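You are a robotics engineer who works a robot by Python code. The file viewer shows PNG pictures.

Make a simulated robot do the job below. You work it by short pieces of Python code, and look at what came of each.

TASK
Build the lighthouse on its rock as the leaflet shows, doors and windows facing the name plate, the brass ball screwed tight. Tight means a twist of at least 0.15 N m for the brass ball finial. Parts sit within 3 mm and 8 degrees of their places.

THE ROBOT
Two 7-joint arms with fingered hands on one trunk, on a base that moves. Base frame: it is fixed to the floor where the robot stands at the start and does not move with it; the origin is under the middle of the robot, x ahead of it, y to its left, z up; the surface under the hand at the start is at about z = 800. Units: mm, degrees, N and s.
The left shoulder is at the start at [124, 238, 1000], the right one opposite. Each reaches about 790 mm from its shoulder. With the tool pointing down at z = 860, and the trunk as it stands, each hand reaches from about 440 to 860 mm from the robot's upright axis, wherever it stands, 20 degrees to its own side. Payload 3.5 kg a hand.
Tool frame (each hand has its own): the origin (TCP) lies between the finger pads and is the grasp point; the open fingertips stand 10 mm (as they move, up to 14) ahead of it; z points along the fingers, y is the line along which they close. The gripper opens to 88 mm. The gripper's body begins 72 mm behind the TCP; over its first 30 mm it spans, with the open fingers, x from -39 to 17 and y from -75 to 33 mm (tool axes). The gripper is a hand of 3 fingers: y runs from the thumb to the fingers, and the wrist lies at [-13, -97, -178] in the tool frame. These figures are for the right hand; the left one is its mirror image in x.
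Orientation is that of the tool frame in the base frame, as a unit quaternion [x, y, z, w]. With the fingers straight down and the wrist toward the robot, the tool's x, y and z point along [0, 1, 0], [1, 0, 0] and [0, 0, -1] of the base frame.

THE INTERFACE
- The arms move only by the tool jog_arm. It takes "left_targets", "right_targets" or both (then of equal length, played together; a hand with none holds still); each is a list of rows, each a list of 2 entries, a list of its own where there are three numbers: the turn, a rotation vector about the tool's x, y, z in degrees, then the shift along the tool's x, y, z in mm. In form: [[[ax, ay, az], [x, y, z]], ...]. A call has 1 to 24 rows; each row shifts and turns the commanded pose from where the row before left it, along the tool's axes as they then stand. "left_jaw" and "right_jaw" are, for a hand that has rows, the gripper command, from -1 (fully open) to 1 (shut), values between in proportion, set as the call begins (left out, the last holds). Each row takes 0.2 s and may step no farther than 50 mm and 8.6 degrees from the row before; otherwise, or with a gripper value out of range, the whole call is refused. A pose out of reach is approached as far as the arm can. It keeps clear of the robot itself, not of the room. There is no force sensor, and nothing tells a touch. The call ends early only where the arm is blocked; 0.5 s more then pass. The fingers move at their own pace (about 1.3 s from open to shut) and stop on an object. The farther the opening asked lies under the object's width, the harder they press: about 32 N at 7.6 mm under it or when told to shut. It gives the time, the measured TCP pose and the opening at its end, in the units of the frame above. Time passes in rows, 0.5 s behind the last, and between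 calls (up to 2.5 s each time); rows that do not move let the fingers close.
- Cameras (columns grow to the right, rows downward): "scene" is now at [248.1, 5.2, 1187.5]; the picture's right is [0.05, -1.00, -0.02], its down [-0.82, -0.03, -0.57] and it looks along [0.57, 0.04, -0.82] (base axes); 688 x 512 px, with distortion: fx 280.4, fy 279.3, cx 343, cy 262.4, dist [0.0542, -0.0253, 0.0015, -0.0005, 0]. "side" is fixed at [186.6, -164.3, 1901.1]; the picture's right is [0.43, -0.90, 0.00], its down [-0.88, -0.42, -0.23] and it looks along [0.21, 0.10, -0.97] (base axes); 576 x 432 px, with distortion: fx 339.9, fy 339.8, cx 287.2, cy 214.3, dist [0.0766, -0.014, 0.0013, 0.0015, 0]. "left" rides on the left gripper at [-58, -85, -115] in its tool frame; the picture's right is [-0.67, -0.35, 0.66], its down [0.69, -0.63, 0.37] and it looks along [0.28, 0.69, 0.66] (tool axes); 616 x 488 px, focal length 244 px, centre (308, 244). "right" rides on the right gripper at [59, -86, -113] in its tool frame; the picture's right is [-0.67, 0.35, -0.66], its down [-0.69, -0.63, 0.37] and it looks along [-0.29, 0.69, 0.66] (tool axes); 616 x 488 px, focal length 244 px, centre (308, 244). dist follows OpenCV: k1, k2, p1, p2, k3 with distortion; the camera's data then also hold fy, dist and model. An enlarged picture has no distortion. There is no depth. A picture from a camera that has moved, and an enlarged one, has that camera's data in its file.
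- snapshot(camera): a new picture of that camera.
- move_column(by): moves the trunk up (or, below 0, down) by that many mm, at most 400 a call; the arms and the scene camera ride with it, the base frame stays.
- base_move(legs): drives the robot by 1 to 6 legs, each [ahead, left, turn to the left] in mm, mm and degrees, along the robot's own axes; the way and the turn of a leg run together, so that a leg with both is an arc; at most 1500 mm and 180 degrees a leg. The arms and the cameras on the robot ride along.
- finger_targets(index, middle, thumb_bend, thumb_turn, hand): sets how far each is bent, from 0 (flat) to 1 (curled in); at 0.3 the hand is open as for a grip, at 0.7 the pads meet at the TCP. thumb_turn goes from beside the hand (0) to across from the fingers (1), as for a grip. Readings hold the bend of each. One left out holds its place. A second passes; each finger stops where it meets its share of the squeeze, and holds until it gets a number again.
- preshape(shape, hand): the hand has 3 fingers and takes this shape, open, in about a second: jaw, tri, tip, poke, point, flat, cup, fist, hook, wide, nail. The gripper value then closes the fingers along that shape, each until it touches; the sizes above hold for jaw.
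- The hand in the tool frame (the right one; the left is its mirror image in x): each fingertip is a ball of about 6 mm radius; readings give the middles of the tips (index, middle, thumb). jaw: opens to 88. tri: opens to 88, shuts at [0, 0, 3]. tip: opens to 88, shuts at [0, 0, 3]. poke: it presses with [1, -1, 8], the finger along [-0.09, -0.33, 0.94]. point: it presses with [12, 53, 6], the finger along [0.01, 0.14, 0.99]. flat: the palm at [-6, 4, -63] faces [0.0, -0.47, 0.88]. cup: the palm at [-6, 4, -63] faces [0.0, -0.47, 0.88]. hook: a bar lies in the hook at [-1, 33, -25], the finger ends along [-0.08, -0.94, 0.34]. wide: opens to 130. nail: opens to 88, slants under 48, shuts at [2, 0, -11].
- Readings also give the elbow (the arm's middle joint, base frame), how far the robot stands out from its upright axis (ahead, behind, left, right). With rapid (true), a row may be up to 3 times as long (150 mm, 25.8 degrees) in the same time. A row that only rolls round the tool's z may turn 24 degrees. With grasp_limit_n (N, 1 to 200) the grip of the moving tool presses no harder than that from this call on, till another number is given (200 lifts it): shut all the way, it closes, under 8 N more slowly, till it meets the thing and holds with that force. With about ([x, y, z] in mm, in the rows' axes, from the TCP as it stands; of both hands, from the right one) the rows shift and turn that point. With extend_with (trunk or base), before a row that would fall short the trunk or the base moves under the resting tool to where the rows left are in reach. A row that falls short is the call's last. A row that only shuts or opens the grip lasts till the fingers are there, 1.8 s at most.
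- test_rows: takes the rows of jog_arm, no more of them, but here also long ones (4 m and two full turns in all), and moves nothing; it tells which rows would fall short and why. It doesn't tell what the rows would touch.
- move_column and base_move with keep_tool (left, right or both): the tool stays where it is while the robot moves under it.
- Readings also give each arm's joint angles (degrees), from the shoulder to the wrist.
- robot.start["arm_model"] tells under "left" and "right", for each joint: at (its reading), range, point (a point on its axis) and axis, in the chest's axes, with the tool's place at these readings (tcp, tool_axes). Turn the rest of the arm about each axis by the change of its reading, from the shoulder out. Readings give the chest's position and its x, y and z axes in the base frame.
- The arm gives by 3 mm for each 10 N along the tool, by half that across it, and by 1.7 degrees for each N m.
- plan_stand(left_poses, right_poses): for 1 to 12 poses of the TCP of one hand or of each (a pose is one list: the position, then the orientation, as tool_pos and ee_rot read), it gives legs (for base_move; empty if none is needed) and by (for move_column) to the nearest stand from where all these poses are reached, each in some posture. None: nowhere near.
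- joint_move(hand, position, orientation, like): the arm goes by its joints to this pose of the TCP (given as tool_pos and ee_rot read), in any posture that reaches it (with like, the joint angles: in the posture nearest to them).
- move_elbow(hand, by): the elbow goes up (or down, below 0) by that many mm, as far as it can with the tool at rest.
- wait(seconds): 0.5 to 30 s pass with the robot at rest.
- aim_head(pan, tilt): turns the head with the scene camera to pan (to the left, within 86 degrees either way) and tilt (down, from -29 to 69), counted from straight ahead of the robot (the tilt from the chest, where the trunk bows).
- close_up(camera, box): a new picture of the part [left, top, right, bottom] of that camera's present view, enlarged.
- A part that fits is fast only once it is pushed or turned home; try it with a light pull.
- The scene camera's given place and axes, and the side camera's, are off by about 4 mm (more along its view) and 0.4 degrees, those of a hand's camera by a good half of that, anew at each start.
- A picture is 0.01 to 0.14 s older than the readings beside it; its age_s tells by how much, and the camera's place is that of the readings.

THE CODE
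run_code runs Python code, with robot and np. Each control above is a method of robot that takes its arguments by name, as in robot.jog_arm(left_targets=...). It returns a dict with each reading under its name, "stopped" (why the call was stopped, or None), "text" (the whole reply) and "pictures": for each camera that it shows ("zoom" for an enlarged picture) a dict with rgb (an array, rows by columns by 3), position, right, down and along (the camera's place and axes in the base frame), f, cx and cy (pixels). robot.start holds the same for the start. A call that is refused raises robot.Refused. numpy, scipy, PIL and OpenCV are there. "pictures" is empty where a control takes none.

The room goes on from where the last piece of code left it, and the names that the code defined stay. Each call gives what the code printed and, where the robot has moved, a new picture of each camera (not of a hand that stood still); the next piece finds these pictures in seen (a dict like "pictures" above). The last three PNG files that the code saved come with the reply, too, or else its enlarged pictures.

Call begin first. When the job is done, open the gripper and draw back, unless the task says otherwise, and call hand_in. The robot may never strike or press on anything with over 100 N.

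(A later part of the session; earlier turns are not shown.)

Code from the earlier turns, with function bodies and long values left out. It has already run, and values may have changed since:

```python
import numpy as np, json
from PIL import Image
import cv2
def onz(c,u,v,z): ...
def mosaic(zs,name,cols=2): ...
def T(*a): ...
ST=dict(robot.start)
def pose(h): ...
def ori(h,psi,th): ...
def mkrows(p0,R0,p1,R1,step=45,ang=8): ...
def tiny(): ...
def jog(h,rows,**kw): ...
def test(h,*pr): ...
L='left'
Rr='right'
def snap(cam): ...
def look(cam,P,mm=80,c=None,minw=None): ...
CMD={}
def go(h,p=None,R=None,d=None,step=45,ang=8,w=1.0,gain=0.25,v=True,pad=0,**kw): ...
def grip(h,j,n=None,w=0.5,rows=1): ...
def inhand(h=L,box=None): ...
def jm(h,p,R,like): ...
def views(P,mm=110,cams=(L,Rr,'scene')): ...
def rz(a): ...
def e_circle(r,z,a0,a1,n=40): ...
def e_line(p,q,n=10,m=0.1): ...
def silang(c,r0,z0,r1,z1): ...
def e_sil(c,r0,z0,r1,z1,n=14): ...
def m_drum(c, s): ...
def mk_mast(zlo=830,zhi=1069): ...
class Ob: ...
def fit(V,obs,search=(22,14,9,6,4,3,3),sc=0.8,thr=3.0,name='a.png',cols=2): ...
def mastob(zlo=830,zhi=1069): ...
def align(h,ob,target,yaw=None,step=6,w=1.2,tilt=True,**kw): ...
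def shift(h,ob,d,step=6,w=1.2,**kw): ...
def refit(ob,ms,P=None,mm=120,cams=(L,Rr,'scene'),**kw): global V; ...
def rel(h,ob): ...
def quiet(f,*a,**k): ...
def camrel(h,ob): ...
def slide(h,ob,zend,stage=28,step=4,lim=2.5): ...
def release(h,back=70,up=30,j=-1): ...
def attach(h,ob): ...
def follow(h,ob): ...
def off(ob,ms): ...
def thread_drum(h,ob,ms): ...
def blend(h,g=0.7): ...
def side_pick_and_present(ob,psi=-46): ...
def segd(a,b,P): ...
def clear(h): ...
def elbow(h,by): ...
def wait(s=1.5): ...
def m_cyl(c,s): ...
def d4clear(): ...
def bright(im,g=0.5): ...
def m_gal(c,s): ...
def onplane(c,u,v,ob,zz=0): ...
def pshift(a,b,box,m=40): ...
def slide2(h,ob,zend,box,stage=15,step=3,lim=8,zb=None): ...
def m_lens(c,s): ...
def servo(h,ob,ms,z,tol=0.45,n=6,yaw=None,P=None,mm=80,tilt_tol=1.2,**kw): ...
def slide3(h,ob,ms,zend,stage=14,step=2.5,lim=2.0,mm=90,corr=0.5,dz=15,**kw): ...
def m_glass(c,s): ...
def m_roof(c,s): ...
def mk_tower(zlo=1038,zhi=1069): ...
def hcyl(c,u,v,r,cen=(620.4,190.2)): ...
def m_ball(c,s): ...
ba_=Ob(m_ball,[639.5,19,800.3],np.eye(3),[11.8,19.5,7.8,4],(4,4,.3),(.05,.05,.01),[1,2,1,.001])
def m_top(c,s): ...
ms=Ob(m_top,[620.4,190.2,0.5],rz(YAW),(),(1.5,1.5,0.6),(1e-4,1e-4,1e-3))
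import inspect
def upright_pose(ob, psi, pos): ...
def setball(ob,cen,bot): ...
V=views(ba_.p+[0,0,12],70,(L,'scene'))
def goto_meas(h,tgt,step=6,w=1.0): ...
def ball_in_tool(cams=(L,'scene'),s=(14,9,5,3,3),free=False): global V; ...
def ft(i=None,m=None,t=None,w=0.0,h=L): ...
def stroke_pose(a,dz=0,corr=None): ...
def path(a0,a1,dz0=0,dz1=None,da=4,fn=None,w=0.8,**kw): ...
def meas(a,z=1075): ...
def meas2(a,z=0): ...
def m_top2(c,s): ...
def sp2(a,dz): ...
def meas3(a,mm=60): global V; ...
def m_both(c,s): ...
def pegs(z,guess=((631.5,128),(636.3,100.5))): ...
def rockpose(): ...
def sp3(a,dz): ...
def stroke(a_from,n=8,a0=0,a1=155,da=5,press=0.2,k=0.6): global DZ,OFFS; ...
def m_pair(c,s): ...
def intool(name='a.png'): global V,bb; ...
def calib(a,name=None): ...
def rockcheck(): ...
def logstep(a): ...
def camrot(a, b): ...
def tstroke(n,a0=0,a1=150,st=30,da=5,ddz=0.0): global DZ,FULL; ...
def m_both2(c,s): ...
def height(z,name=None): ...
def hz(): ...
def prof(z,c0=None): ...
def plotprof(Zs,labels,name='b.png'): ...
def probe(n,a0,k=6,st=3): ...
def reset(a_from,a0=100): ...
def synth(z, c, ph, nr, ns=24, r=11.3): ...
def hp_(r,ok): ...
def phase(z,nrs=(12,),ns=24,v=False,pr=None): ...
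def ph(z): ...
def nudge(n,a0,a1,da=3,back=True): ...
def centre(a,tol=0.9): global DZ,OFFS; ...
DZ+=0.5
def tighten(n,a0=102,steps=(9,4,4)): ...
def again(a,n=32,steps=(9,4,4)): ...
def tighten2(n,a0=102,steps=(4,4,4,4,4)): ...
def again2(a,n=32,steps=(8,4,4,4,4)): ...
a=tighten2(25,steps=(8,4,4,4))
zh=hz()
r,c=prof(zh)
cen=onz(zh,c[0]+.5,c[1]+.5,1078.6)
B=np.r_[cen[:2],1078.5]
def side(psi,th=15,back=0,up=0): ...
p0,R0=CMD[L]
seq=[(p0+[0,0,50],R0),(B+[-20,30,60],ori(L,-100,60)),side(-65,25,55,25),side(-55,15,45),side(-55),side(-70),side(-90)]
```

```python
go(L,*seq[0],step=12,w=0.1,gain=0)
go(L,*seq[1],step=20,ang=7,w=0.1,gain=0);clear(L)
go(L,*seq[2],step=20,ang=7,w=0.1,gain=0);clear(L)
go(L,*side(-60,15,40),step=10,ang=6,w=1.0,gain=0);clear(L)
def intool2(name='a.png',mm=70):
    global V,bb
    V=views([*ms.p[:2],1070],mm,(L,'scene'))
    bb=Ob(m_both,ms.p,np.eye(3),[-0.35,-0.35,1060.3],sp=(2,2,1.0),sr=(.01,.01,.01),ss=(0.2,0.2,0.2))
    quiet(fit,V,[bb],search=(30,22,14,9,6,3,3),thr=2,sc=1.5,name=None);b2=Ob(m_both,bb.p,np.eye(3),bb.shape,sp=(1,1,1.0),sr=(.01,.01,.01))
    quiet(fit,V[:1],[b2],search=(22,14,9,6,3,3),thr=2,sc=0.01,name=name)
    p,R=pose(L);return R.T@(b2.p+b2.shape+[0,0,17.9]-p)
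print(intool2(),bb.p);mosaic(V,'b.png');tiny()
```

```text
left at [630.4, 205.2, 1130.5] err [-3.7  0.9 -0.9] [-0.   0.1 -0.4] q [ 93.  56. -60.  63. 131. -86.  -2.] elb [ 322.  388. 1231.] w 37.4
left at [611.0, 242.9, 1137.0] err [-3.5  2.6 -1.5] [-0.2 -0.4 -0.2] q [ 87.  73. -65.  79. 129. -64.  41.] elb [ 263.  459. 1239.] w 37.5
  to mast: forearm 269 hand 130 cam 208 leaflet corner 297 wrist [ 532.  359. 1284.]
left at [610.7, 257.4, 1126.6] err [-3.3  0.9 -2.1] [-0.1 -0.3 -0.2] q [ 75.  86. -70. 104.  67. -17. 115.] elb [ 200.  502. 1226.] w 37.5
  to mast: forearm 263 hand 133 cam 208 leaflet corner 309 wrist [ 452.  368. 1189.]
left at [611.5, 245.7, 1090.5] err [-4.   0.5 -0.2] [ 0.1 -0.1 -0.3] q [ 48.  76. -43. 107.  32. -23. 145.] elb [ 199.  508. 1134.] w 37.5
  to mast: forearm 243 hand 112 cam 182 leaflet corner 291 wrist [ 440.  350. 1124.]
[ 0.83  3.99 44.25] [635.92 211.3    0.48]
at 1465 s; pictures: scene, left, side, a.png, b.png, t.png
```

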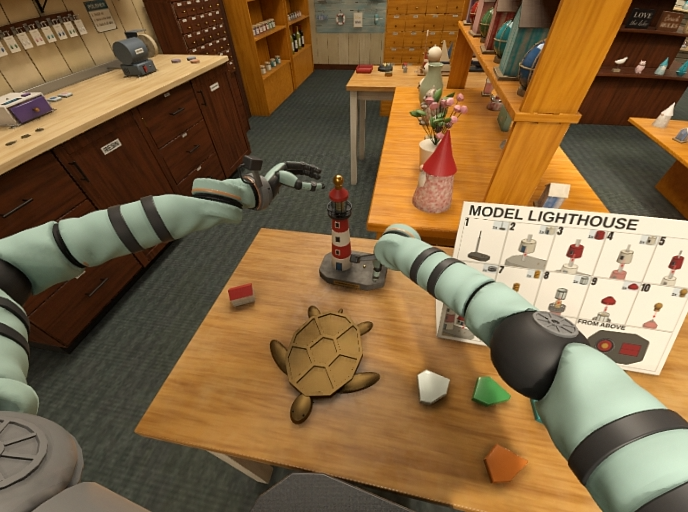

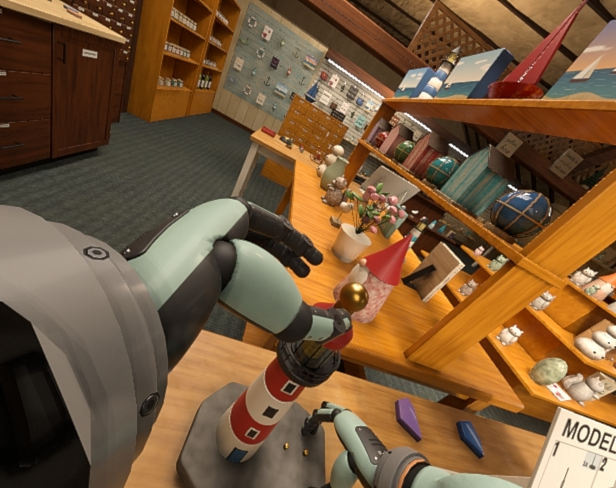

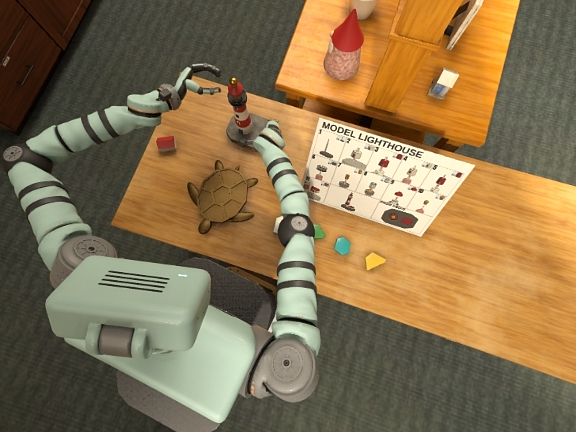

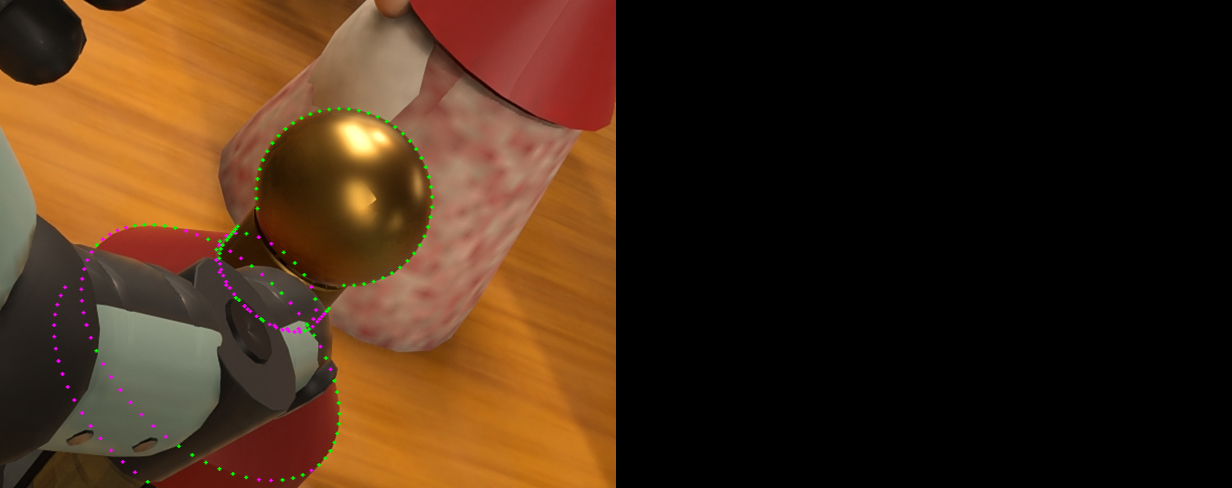

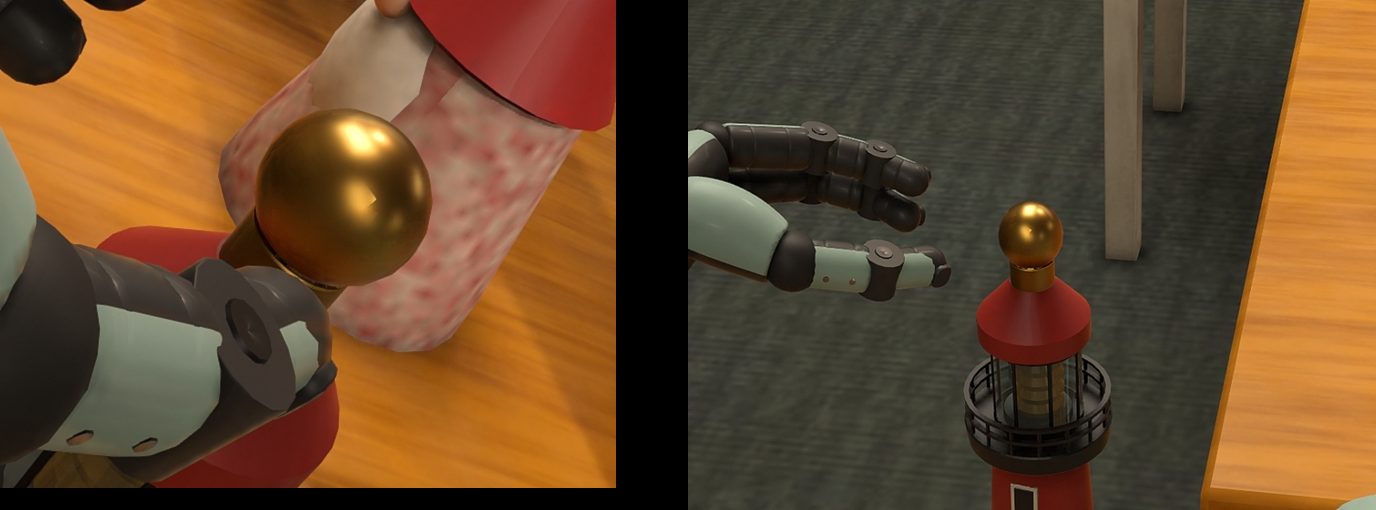

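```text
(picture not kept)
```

```python
ms.p[:2]=bb.p[:2]
W2=np.array([1.0,-0.5,1.0])
B=B+CMD[L][1]@(np.array([0.83,3.99,44.25])-[1.5,-1,41.5])
def side(psi,th=15,back=0,up=0):
    R=ori(L,psi,th);return B-R@(W2+[0,0,back])+[0,0,up],R
quiet(go,L,*side(-60,15,30),step=5,w=0.1,gain=0)
go(L,*side(-62,15),step=5,w=1.0,gain=0)
def centre2(psi):
    global B
    for k in range(3):
        c=intool2();d=CMD[L][1]@(c-W2)
        if np.linalg.norm(d)<1.1: break
        B=B+0.75*d;quiet(go,L,*side(psi),step=2,w=0.8,gain=0)
    print('in tool',c.round(1))
centre2(-62);z=hz();print(ph(z));mosaic([z,V[1]],'b.png');tiny()
```

```text
left at [636.9, 212.4, 1077.8] err [-3.5  1.2 -1.9] [-0.3 -0.  -0.4] q [ 53.  69. -47. 101.  32. -22. 141.] elb [ 229.  483. 1122.] w 37.5
in tool [3.1 0.1 2.2]
(6.6, 0.26)
at 1473 s; pictures: scene, left, side, a.png, b.png, t.png
```

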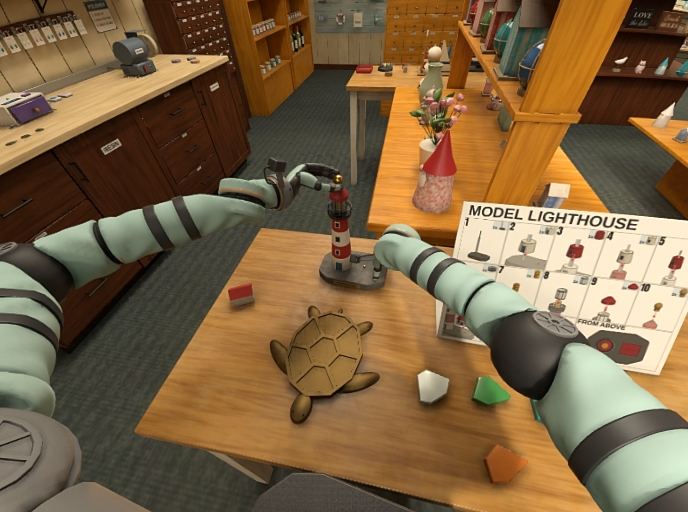

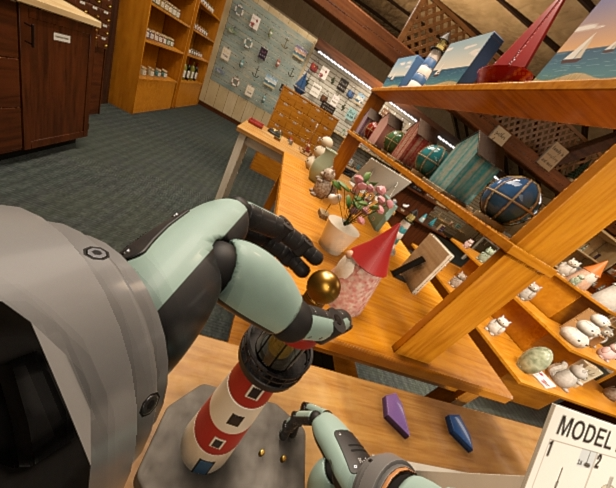

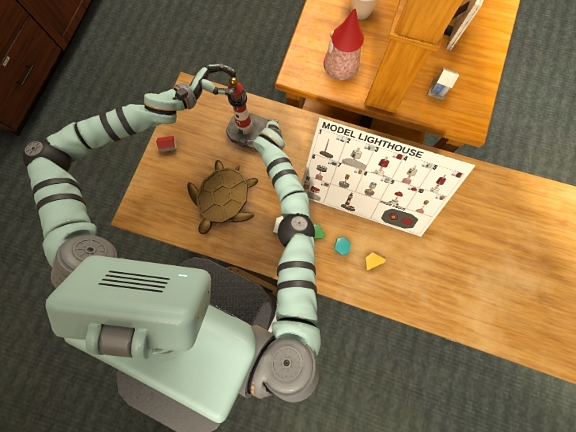

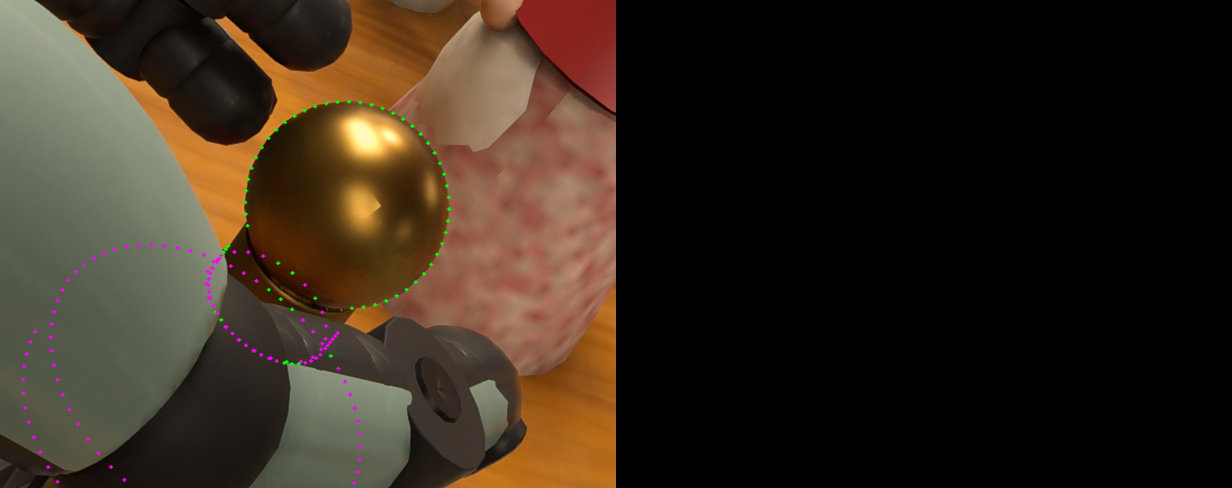

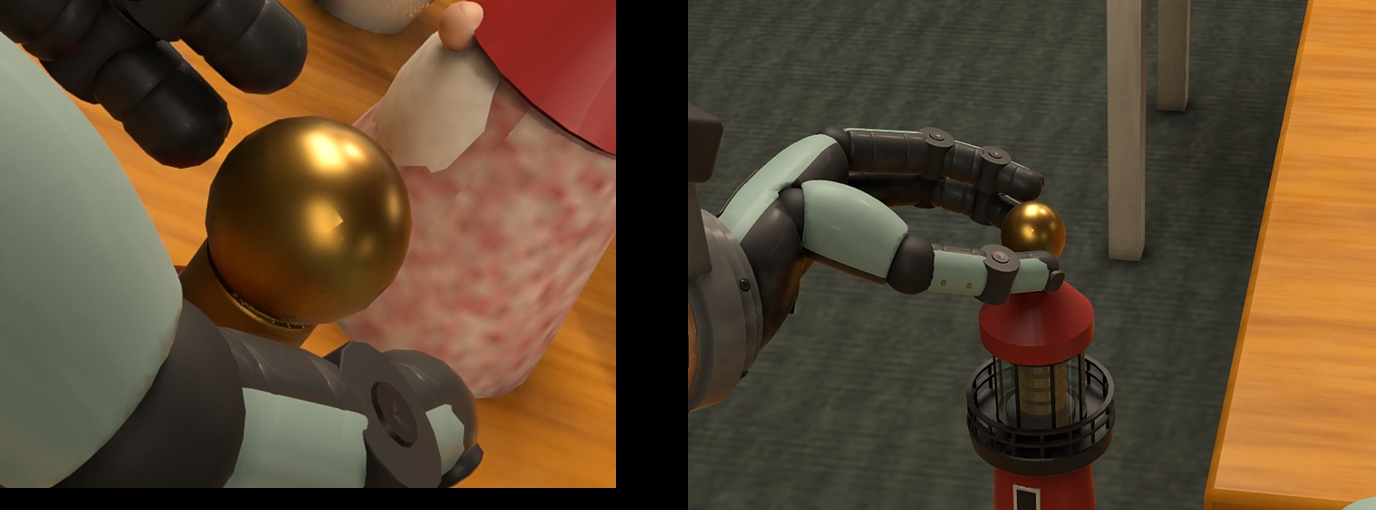

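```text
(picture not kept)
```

```python
src=inspect.getsource(prof).replace("(np.degrees(th)>25)&(np.degrees(th)<205)","((np.degrees(th)<185)|(np.degrees(th)>295))").replace('def prof(','def prof2(');exec(src)
z=hz();pr=prof2(z);print(pr[1]);print(phase(z,nrs=range(6,21),pr=pr))
r=pr[0];im=np.full((200,1300,3),255,np.uint8)
for t in range(-65,185):
    if np.isfinite(r[[t,t+1]]).all(): cv2.line(im,((t+70)*5,int(100-50*r[t])),((t+71)*5,int(100-50*r[t+1])),(0,0,160),2)
Image.fromarray(im).save('a.png');tiny()
```

```text
[307.69 219.95 103.44]
[(6, np.float64(6.0), np.float64(-0.14)), (7, np.float64(3.0), np.float64(0.29)), (8, np.float64(8.0), np.float64(0.05)), (9, np.float64(10.5), np.float64(0.06)), (10, np.float64(7.5), np.float64(0.08)), (11, np.float64(8.5), np.float64(-0.14)), (12, np.float64(7.0), np.float64(0.42)), (13, np.float64(8.5), np.float64(0.34)), (14, np.float64(9.5), np.float64(0.08)), (15, np.float64(9.5), np.float64(-0.02)), (16, np.float64(8.5), np.float64(0.28)), (17, np.float64(8.5), np.float64(0.28)), (18, np.float64(8.5), np.float64(0.34)), (19, np.float64(9.5), np.float64(0.16)), (20, np.float64(8.5), np.float64(0.26))]
at 1473 s; pictures: a.png, t.png
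```

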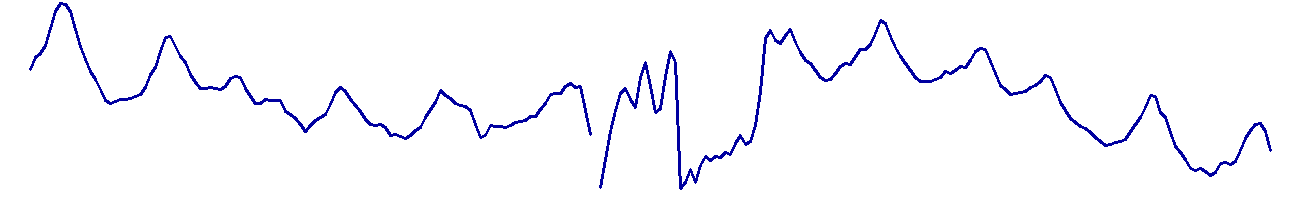

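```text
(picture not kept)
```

```python
def ph2(z):
    pr=prof2(z);o=phase(z,nrs=(12,13,16,18),pr=pr);a=np.array([x[1] for x in o]);w=np.array([max(x[2],0) for x in o])
    return round(float(np.angle((w*np.exp(2j*np.pi*a/15)).sum())*15/2/np.pi%15),1),round(float(w.mean()),2),pr[1][:2].round()
def tight3(n,psi,steps):
    p_=ph2(hz());logstep('open');quiet(grip,L,1,n,w=0.2);logstep(psi);Z=[hz()];print('     ',ph2(Z[-1]))
    for s in steps:
        if ST['left_gripper_width']<9.5: break
        psi-=s;p,R=side(psi);jog(L,mkrows(*CMD[L],p,R,45,4.5));CMD[L]=[p,R];logstep(psi);Z.append(hz());print('     ',ph2(Z[-1]))
    f0=snap(L);quiet(grip,L,0.15,w=0.6);f1=snap(L);logstep('open')
    print('spring',camrot(f0,f1),'phase',p_,'->',ph2(hz()));rockcheck();mosaic([Z[0],Z[-1]],'b.png');return psi
centre2(-62)
psi=tight3(24,-62,(3,3,3,3,3));tiny()
```

```text
in tool [ 1.8 -3.  -0.1]
  a open err [-3.6  1.1 -2.2] rot [-0.27 -0.02 -0.4 ] w 37.5 [[-4.9, 23.2, 3.8], [8.9, 24.3, 2.3], [0.2, -26.3, 2.3]]
  a -62 err [-3.2  1.2  0. ] rot [-0.3  -0.08 -0.45] w 11.0 [[-5.7, 11.0, 4.1], [9.9, 12.1, 3.5], [-0.9, -14.1, 2.2]]
      (9.9, 0.28, array([294., 232.]))
  a -65 err [-3.3  1.2 -0.1] rot [-0.37 -0.13  0.16] w 10.6 [[-5.7, 11.0, 4.1], [9.9, 12.1, 3.5], [-0.9, -14.1, 2.2]]
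      (7.7, 0.32, array([295., 232.]))
  a -68 err [-3.   1.4 -0.1] rot [-0.16 -0.18 -0.1 ] w 10.6 [[-5.7, 11.0, 4.1], [9.9, 12.1, 3.5], [-0.9, -14.1, 2.2]]
      (6.2, 0.34, array([297., 234.]))
  a -71 err [-3.   1.1  0.1] rot [-0.37 -0.39  0.23] w 10.5 [[-5.7, 11.0, 4.1], [9.5, 11.1, 1.7], [-0.9, -14.1, 2.2]]
      (4.8, 0.39, array([296., 235.]))
  a -74 err [-3.   1.1  0.1] rot [-0.28 -0.34 -0.1 ] w 10.3 [[-5.7, 11.0, 4.1], [9.5, 11.1, 1.7], [-0.9, -14.1, 2.2]]
      (3.1, 0.31, array([296., 236.]))
  a -77 err [-1.9  1.8  0.7] rot [-0.07 -0.09 -0.04] w 10.2 [[-5.7, 11.0, 4.1], [9.2, 11.6, 3.6], [-0.9, -14.1, 2.2]]
      (5.2, 0.22, array([301., 239.]))
  a open err [-4.4  1.4 -1.5] rot [-0.09 -0.05 -0.39] w 37.9 [[-5.9, 25.1, 3.7], [9.2, 24.7, 3.4], [-0.3, -26.1, 1.7]]
spring (array([ 0.18,  0.01, -0.4 ]), 392, 667) phase (8.4, 0.28, array([298., 223.])) -> (4.3, 0.3, array([300., 223.]))
   pegs [[635.7, 148.6], [636.2, 122.1]] yaw 1.2
at 1484 s; pictures: scene, left, side, a.png, b.png, t.png
```

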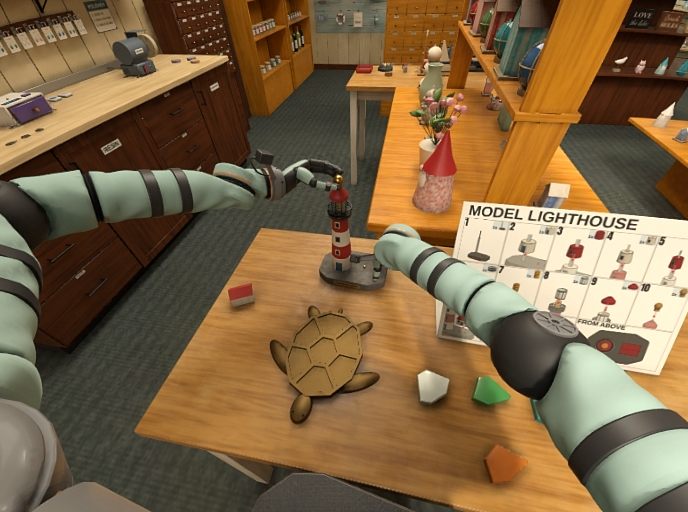

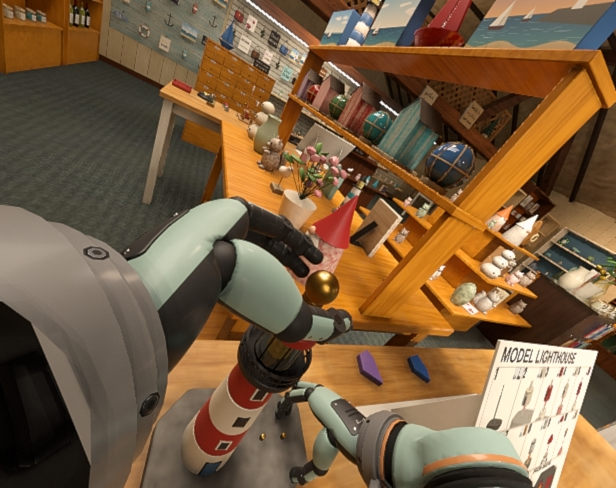

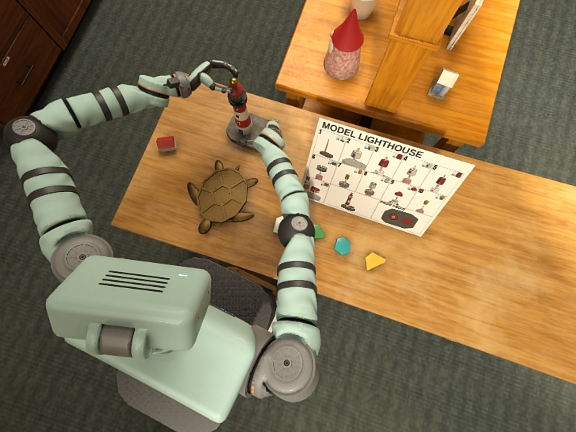

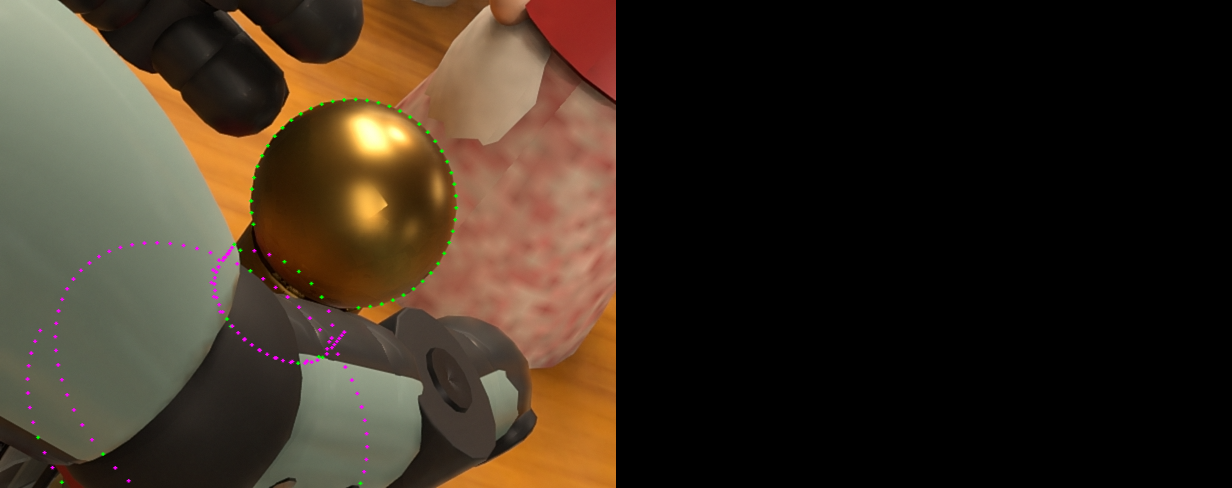

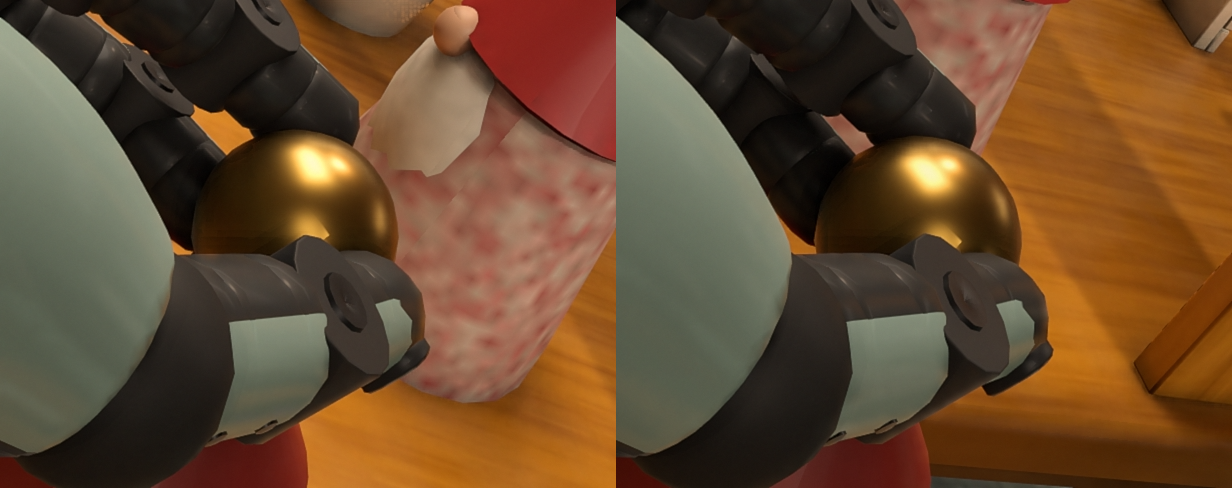

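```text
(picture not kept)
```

```python
quiet(go,L,*side(-58),step=3,ang=6,w=0,gain=0);quiet(go,L,*side(-62),step=3,ang=3,w=0.8,gain=0)
centre2(-62)
psi=tight3(30,-62,(4,4,4,4));tiny()
```

```text
in tool [ 1.4 -1.2  1.4]
  a open err [-4.6  1.5 -1.7] rot [-0.16  0.07 -0.04] w 37.9 [[-5.9, 25.1, 3.7], [9.2, 24.7, 3.4], [-0.3, -26.1, 1.7]]
  a -62 err [-4.7  1.1 -1.4] rot [-0.19  0.2  -0.13] w 12.3 [[-5.6, 11.2, 2.9], [8.8, 12.5, 2.7], [-2.0, -13.6, 2.5]]
      (8.0, 0.34, array([298., 229.]))
  a -66 err [-4.5  1.  -1.6] rot [-0.19 -0.34 -0.12] w 12.4 [[-5.6, 11.2, 2.9], [9.5, 11.0, 2.3], [-2.0, -13.6, 2.5]]
      (5.4, 0.49, array([297., 229.]))
  a -70 err [-3.8  0.4 -0.4] rot [-0.43 -0.23  0.14] w 12.1 [[-6.3, 10.1, 2.8], [9.5, 11.0, 2.3], [-2.0, -13.6, 2.5]]
      (3.6, 0.33, array([297., 233.]))
  a -74 err [-4.3  0.7 -0.5] rot [-0.15 -0.35  0.14] w 11.7 [[-5.2, 10.7, 2.9], [9.8, 10.4, 2.0], [-2.0, -13.6, 2.5]]
      (5.2, 0.28, array([291., 237.]))
  a -78 err [-4.2  0.9 -0.3] rot [-0.3  -0.17  0.49] w 11.7 [[-5.2, 10.7, 2.9], [9.8, 10.4, 2.0], [-2.0, -13.6, 2.5]]
      (4.1, 0.39, array([291., 239.]))
  a open err [-5.1 -0.4 -1.4] rot [-0.24 -0.25 -0.16] w 39.3 [[-4.3, 25.2, 3.2], [9.5, 25.6, 3.9], [0.1, -25.8, 1.9]]
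spring (array([ 0.08,  0.07, -0.54]), 545, 673) phase (6.0, 0.24, array([301., 230.])) -> (3.1, 0.38, array([293., 228.]))
   pegs [[637.4, 147.5], [637.8, 120.8]] yaw 1.0
at 1495 s; pictures: scene, side, a.png, b.png, t.png
```

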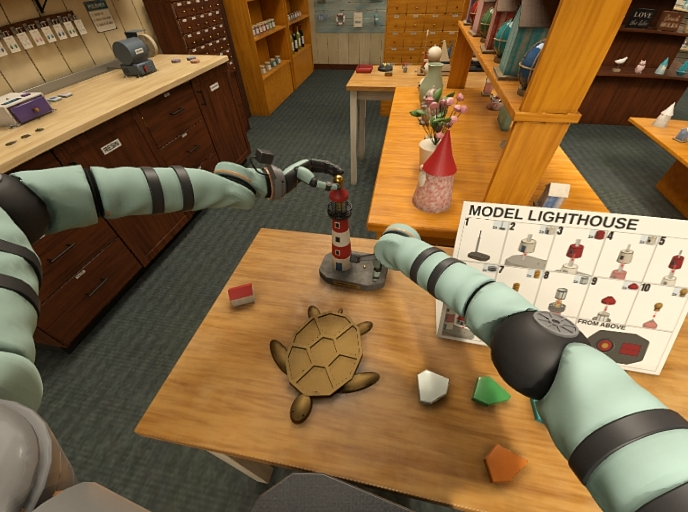

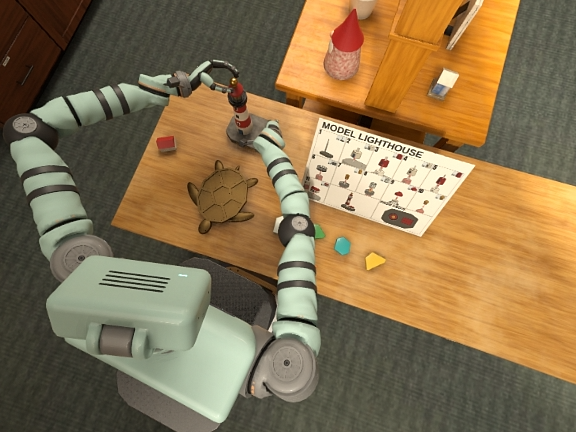

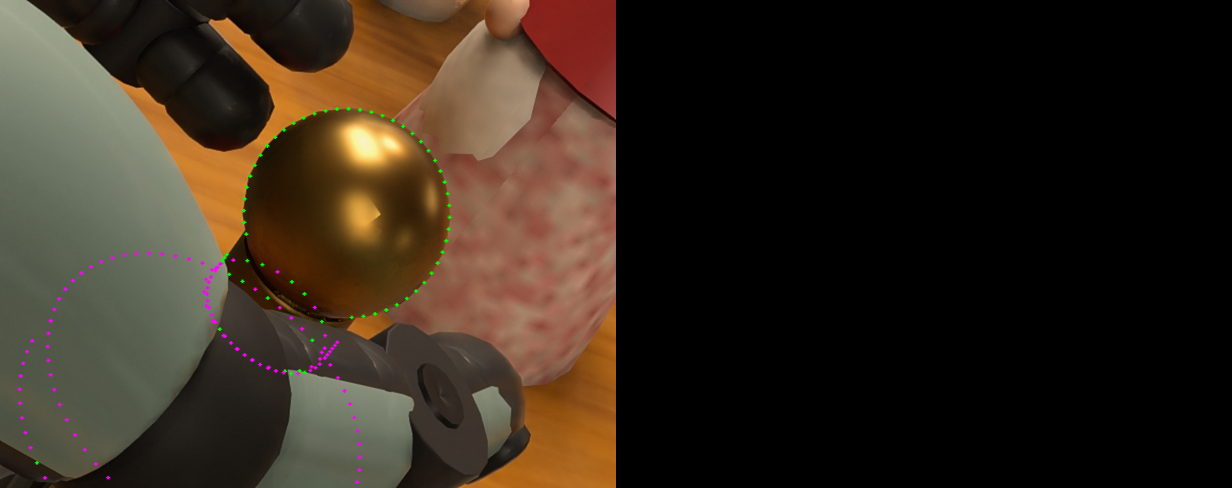

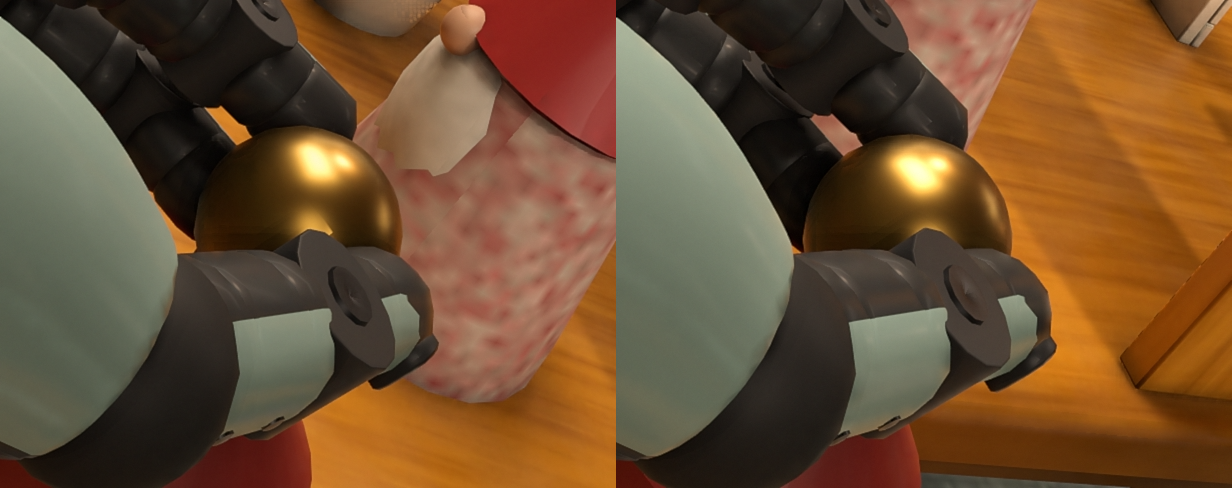

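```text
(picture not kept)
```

```python
grip(L,-0.1,w=0.3)
go(L,d=-70*CMD[L][1][:,2],step=15,w=0.2,gain=0)
go(Rr,d=[0,0,14],step=3,w=0.2,gain=0);go(Rr,d=[-10,-10,50],step=12,w=0.2,gain=0)
go(Rr,[560,60,960],ori(Rr,100,70),step=20,w=0.2);clear(Rr)
go(Rr,[470,-60,1060],ori(Rr,100,50),step=25,w=1.0);clear(Rr)
Z=[look('scene',[625,170,940],340),look('scene',[520,-110,840],170),look('scene',[490,-290,850],200),look('scene',[463,420,815],110)]
mosaic(Z,'a.png');tiny()
```

```text
grip 46.6 [[-4.9, 30.4, 2.6], [8.9, 30.1, 2.8], [-0.1, -30.8, 2.2]] [634.2, 210.4, 1079.9]
left at [620.5, 276.3, 1098.6] err [-4.8 -0.7 -0.8] [-0.3 -0.2 -0.2] q [ 88.  82. -99.  87.  32.  27. 134.] elb [ 227.  486. 1235.] w 46.6
right at [630.1, 113.7, 844.2] err [-0.9  1.7 -0.3] [0.1 0.1 0.2] q [ 82.   0. -72.  34.  66. -53.  68.] elb [ 335. -135. 1091.] w 52.2
right at [619.8, 102.7, 895.7] err [-1.2  0.7  1.2] [0.1 0.1 0.2] q [ 85.  10. -73.  52.  69. -63.  79.] elb [ 355. -177. 1117.] w 52.2
right at [559.0, 59.3, 960.3] err [-1.  -0.7  0.3] [ 0.2  0.  -0.1] q [ 81.  32. -69.  89.  70. -68.  96.] elb [ 358. -295. 1132.] w 52.2
  to mast: forearm 265 hand 174 cam 198 leaflet corner 142 wrist [ 476.  -30. 1123.]
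right at [470.0, -59.3, 1060.3] err [0.  0.7 0.3] [ 0.1 -0.1 -0.1] q [ 70.  66. -54. 123.  82. -55.  97.] elb [ 270. -457. 1164.] w 52.1
  to mast: forearm 459 hand 335 cam 384 leaflet corner 179 wrist [ 396. -199. 1188.]
at 1508 s; pictures: scene, right, left, side, a.png, t.png
```

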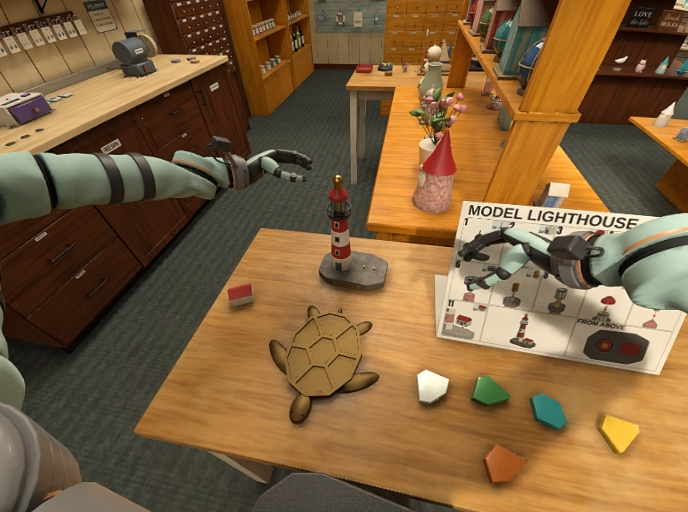

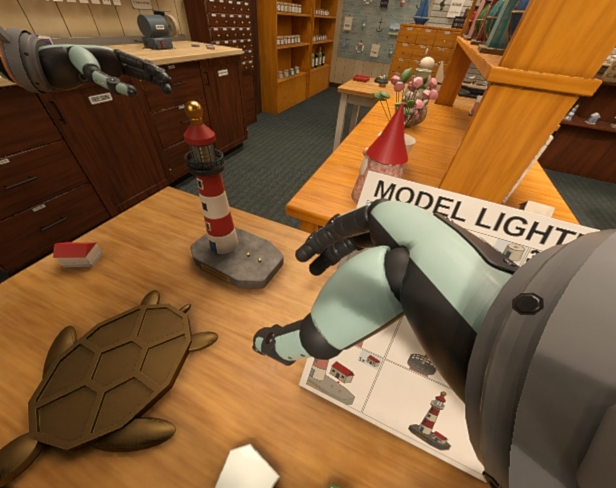

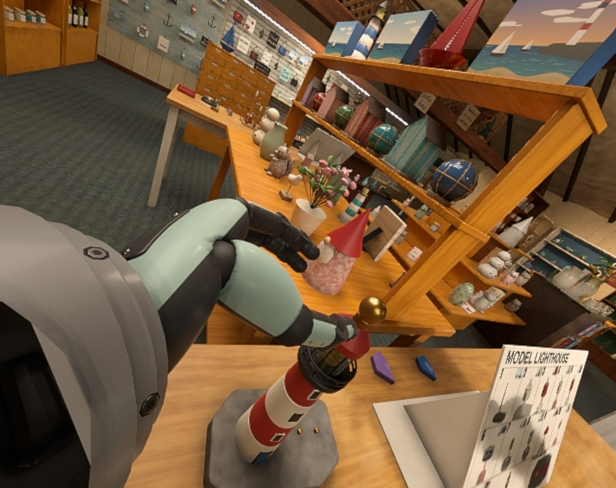

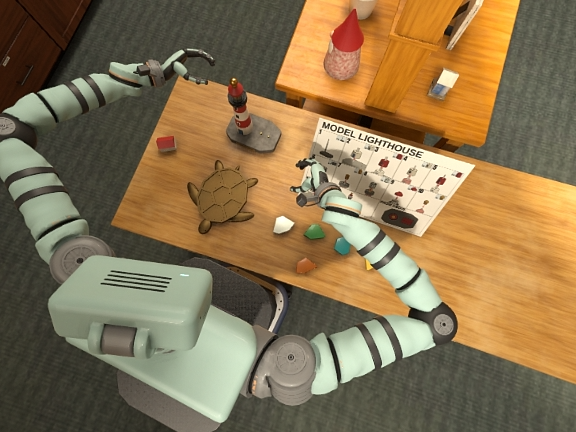

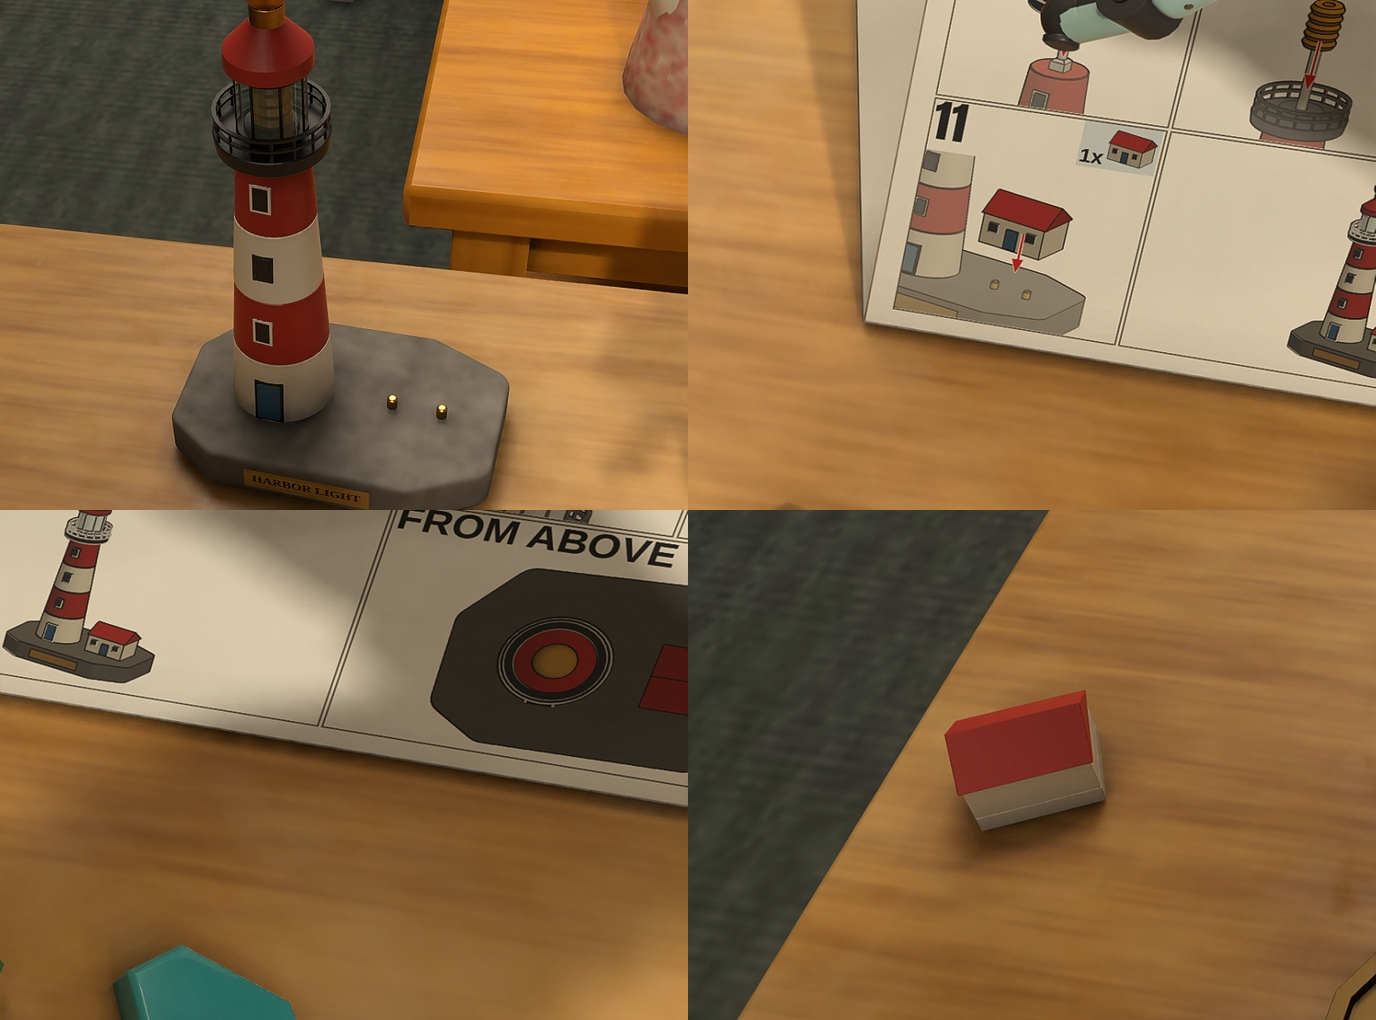

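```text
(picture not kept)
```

```python
elbow(L,-90)
seq=[([570,350,1050],ori(L,-95,60)),([500,400,960],ori(L,-125,85)),([463,420,900],ori(L,-147,90))]
test(L,*seq,([463,420,818],ori(L,-147,90)),([500,385,870],ori(L,-100,90)),([562,340,818],ori(L,-35,90)))
for i,(p,R) in enumerate(seq): go(L,p,R,step=30,w=1.0 if i==2 else 0.1,left_jaw=-0.8)
V=views([463,420,820],110,(L,'scene',Rr,'side'));mosaic(V,'a.png');tiny()
```

```text
elbow [214.6, 503.7, 1182.6] [64.4, 80.0, -64.4, 86.1, -9.1, 22.5, 166.8] [-3.77 -0.37 -2.18]
every row is in reach
left fingertips at the last pose, as now bent (base frame): [[583.0, 363.0, 815.0], [572.0, 371.0, 815.0], [544.0, 316.0, 816.0]]
left at [571.2, 350.5, 1050.4] err [1.2 0.5 0.4] [-0.1  0.1 -0.1] q [  98.   88. -101.   86.  -51.   42.  168.] elb [ 198.  492. 1260.] w 77.8
left at [498.1, 402.1, 959.2] err [-1.9  2.1 -0.8] [ 0.2  0.1 -0.5] q [  88.   95. -100.   94.  -58.   42.  130.] elb [ 170.  512. 1246.] w 77.8
left at [462.6, 419.9, 899.2] err [-0.4 -0.1 -0.8] [-0.3 -0.1 -0. ] q [ 74.  93. -95.  90. -46.  48.  90.] elb [ 169.  516. 1221.] w 77.8
at 1516 s; pictures: scene, left, side, a.png, t.png
```

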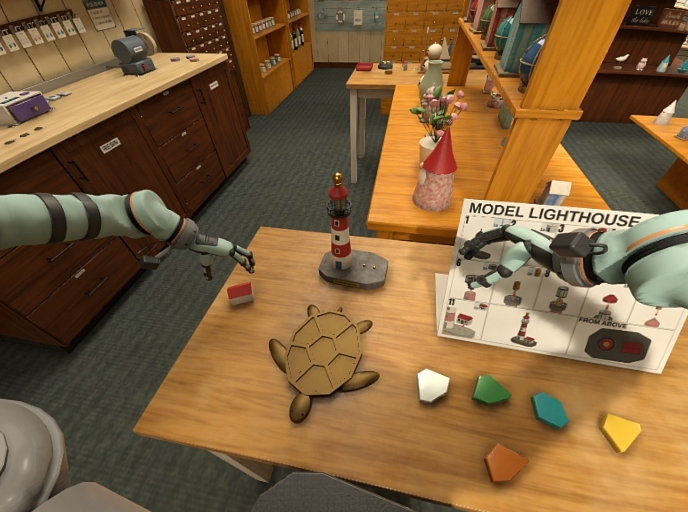

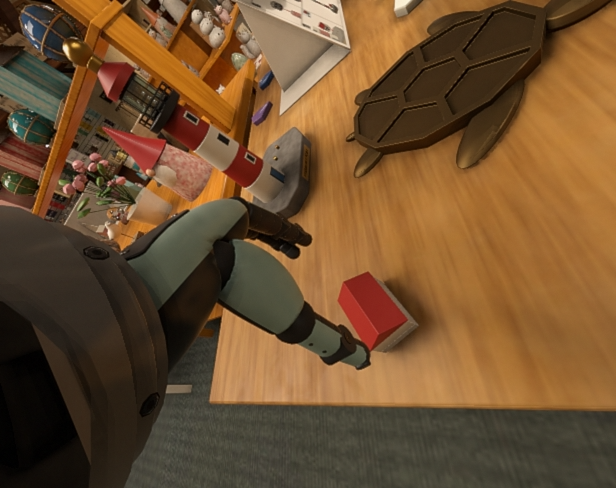

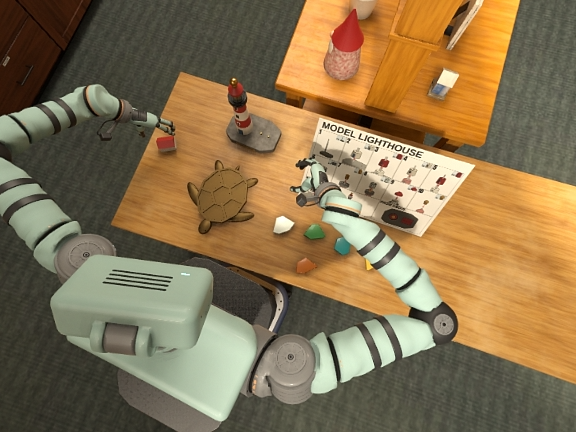

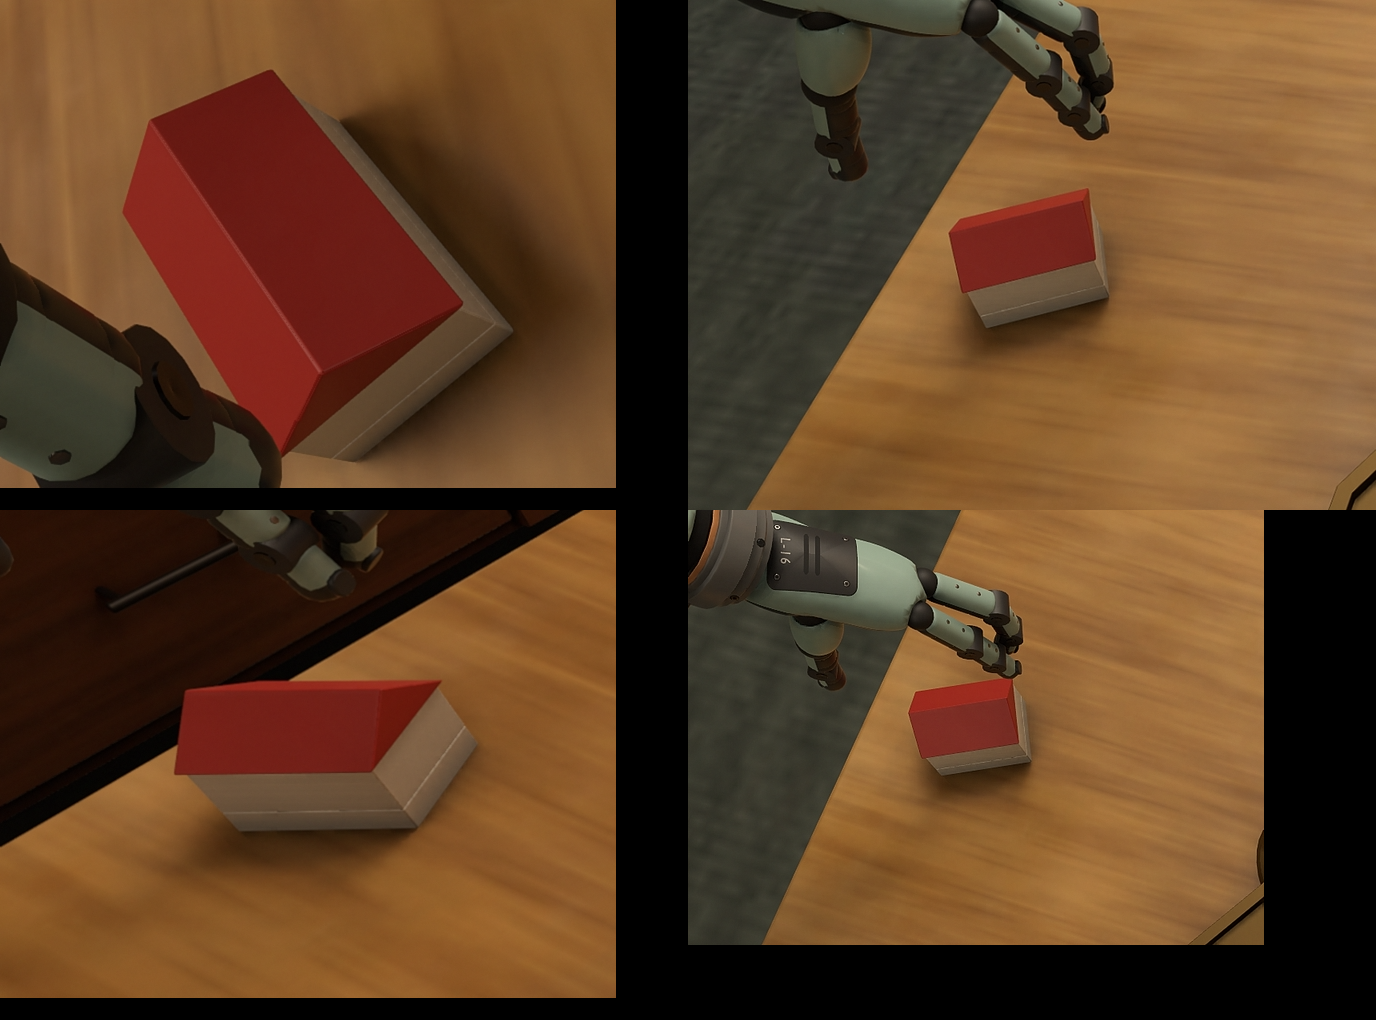

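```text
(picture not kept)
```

```python
l,s,r_=V[0],V[1],V[2]
for nm,a in dict(ridgeL=((l,321,372),(s,949-688,233),(r_,186,690-510)),ridgeR=((l,151,122),(s,1083-688,202),(r_,381,689-510)),eaveL=((l,463,303),(s,962-688,292),(r_,175,774-510)),eaveR=((l,273,70),(s,1095-688,261),(r_,374,771-510)),botL=((l,513,330),(s,986-688,327),(r_,240,831-510)),botR=((l,341,121),(s,1109-688,297),(r_,417,828-510))).items(): print(nm,T(*a))
```

```text
ridgeL (array([451.54, 444.31, 842.61]), array([0.7, 1.1, 1.6]))
ridgeR (array([483.23, 400.17, 841.96]), array([0.5, 1.2, 1.6]))
eaveL (array([434.96, 432.4 , 827.28]), array([0.8, 0.9, 1.5]))
eaveR (array([466.61, 388.36, 826.43]), array([0.9, 1.4, 2. ]))
botL (array([437.11, 432.23, 799.34]), array([0.8, 0.9, 1.4]))
botR (array([466.78, 390.35, 798.87]), array([1.1, 0.6, 1.5]))
at 1516 s; pictures: none, as the robot has not moved
```

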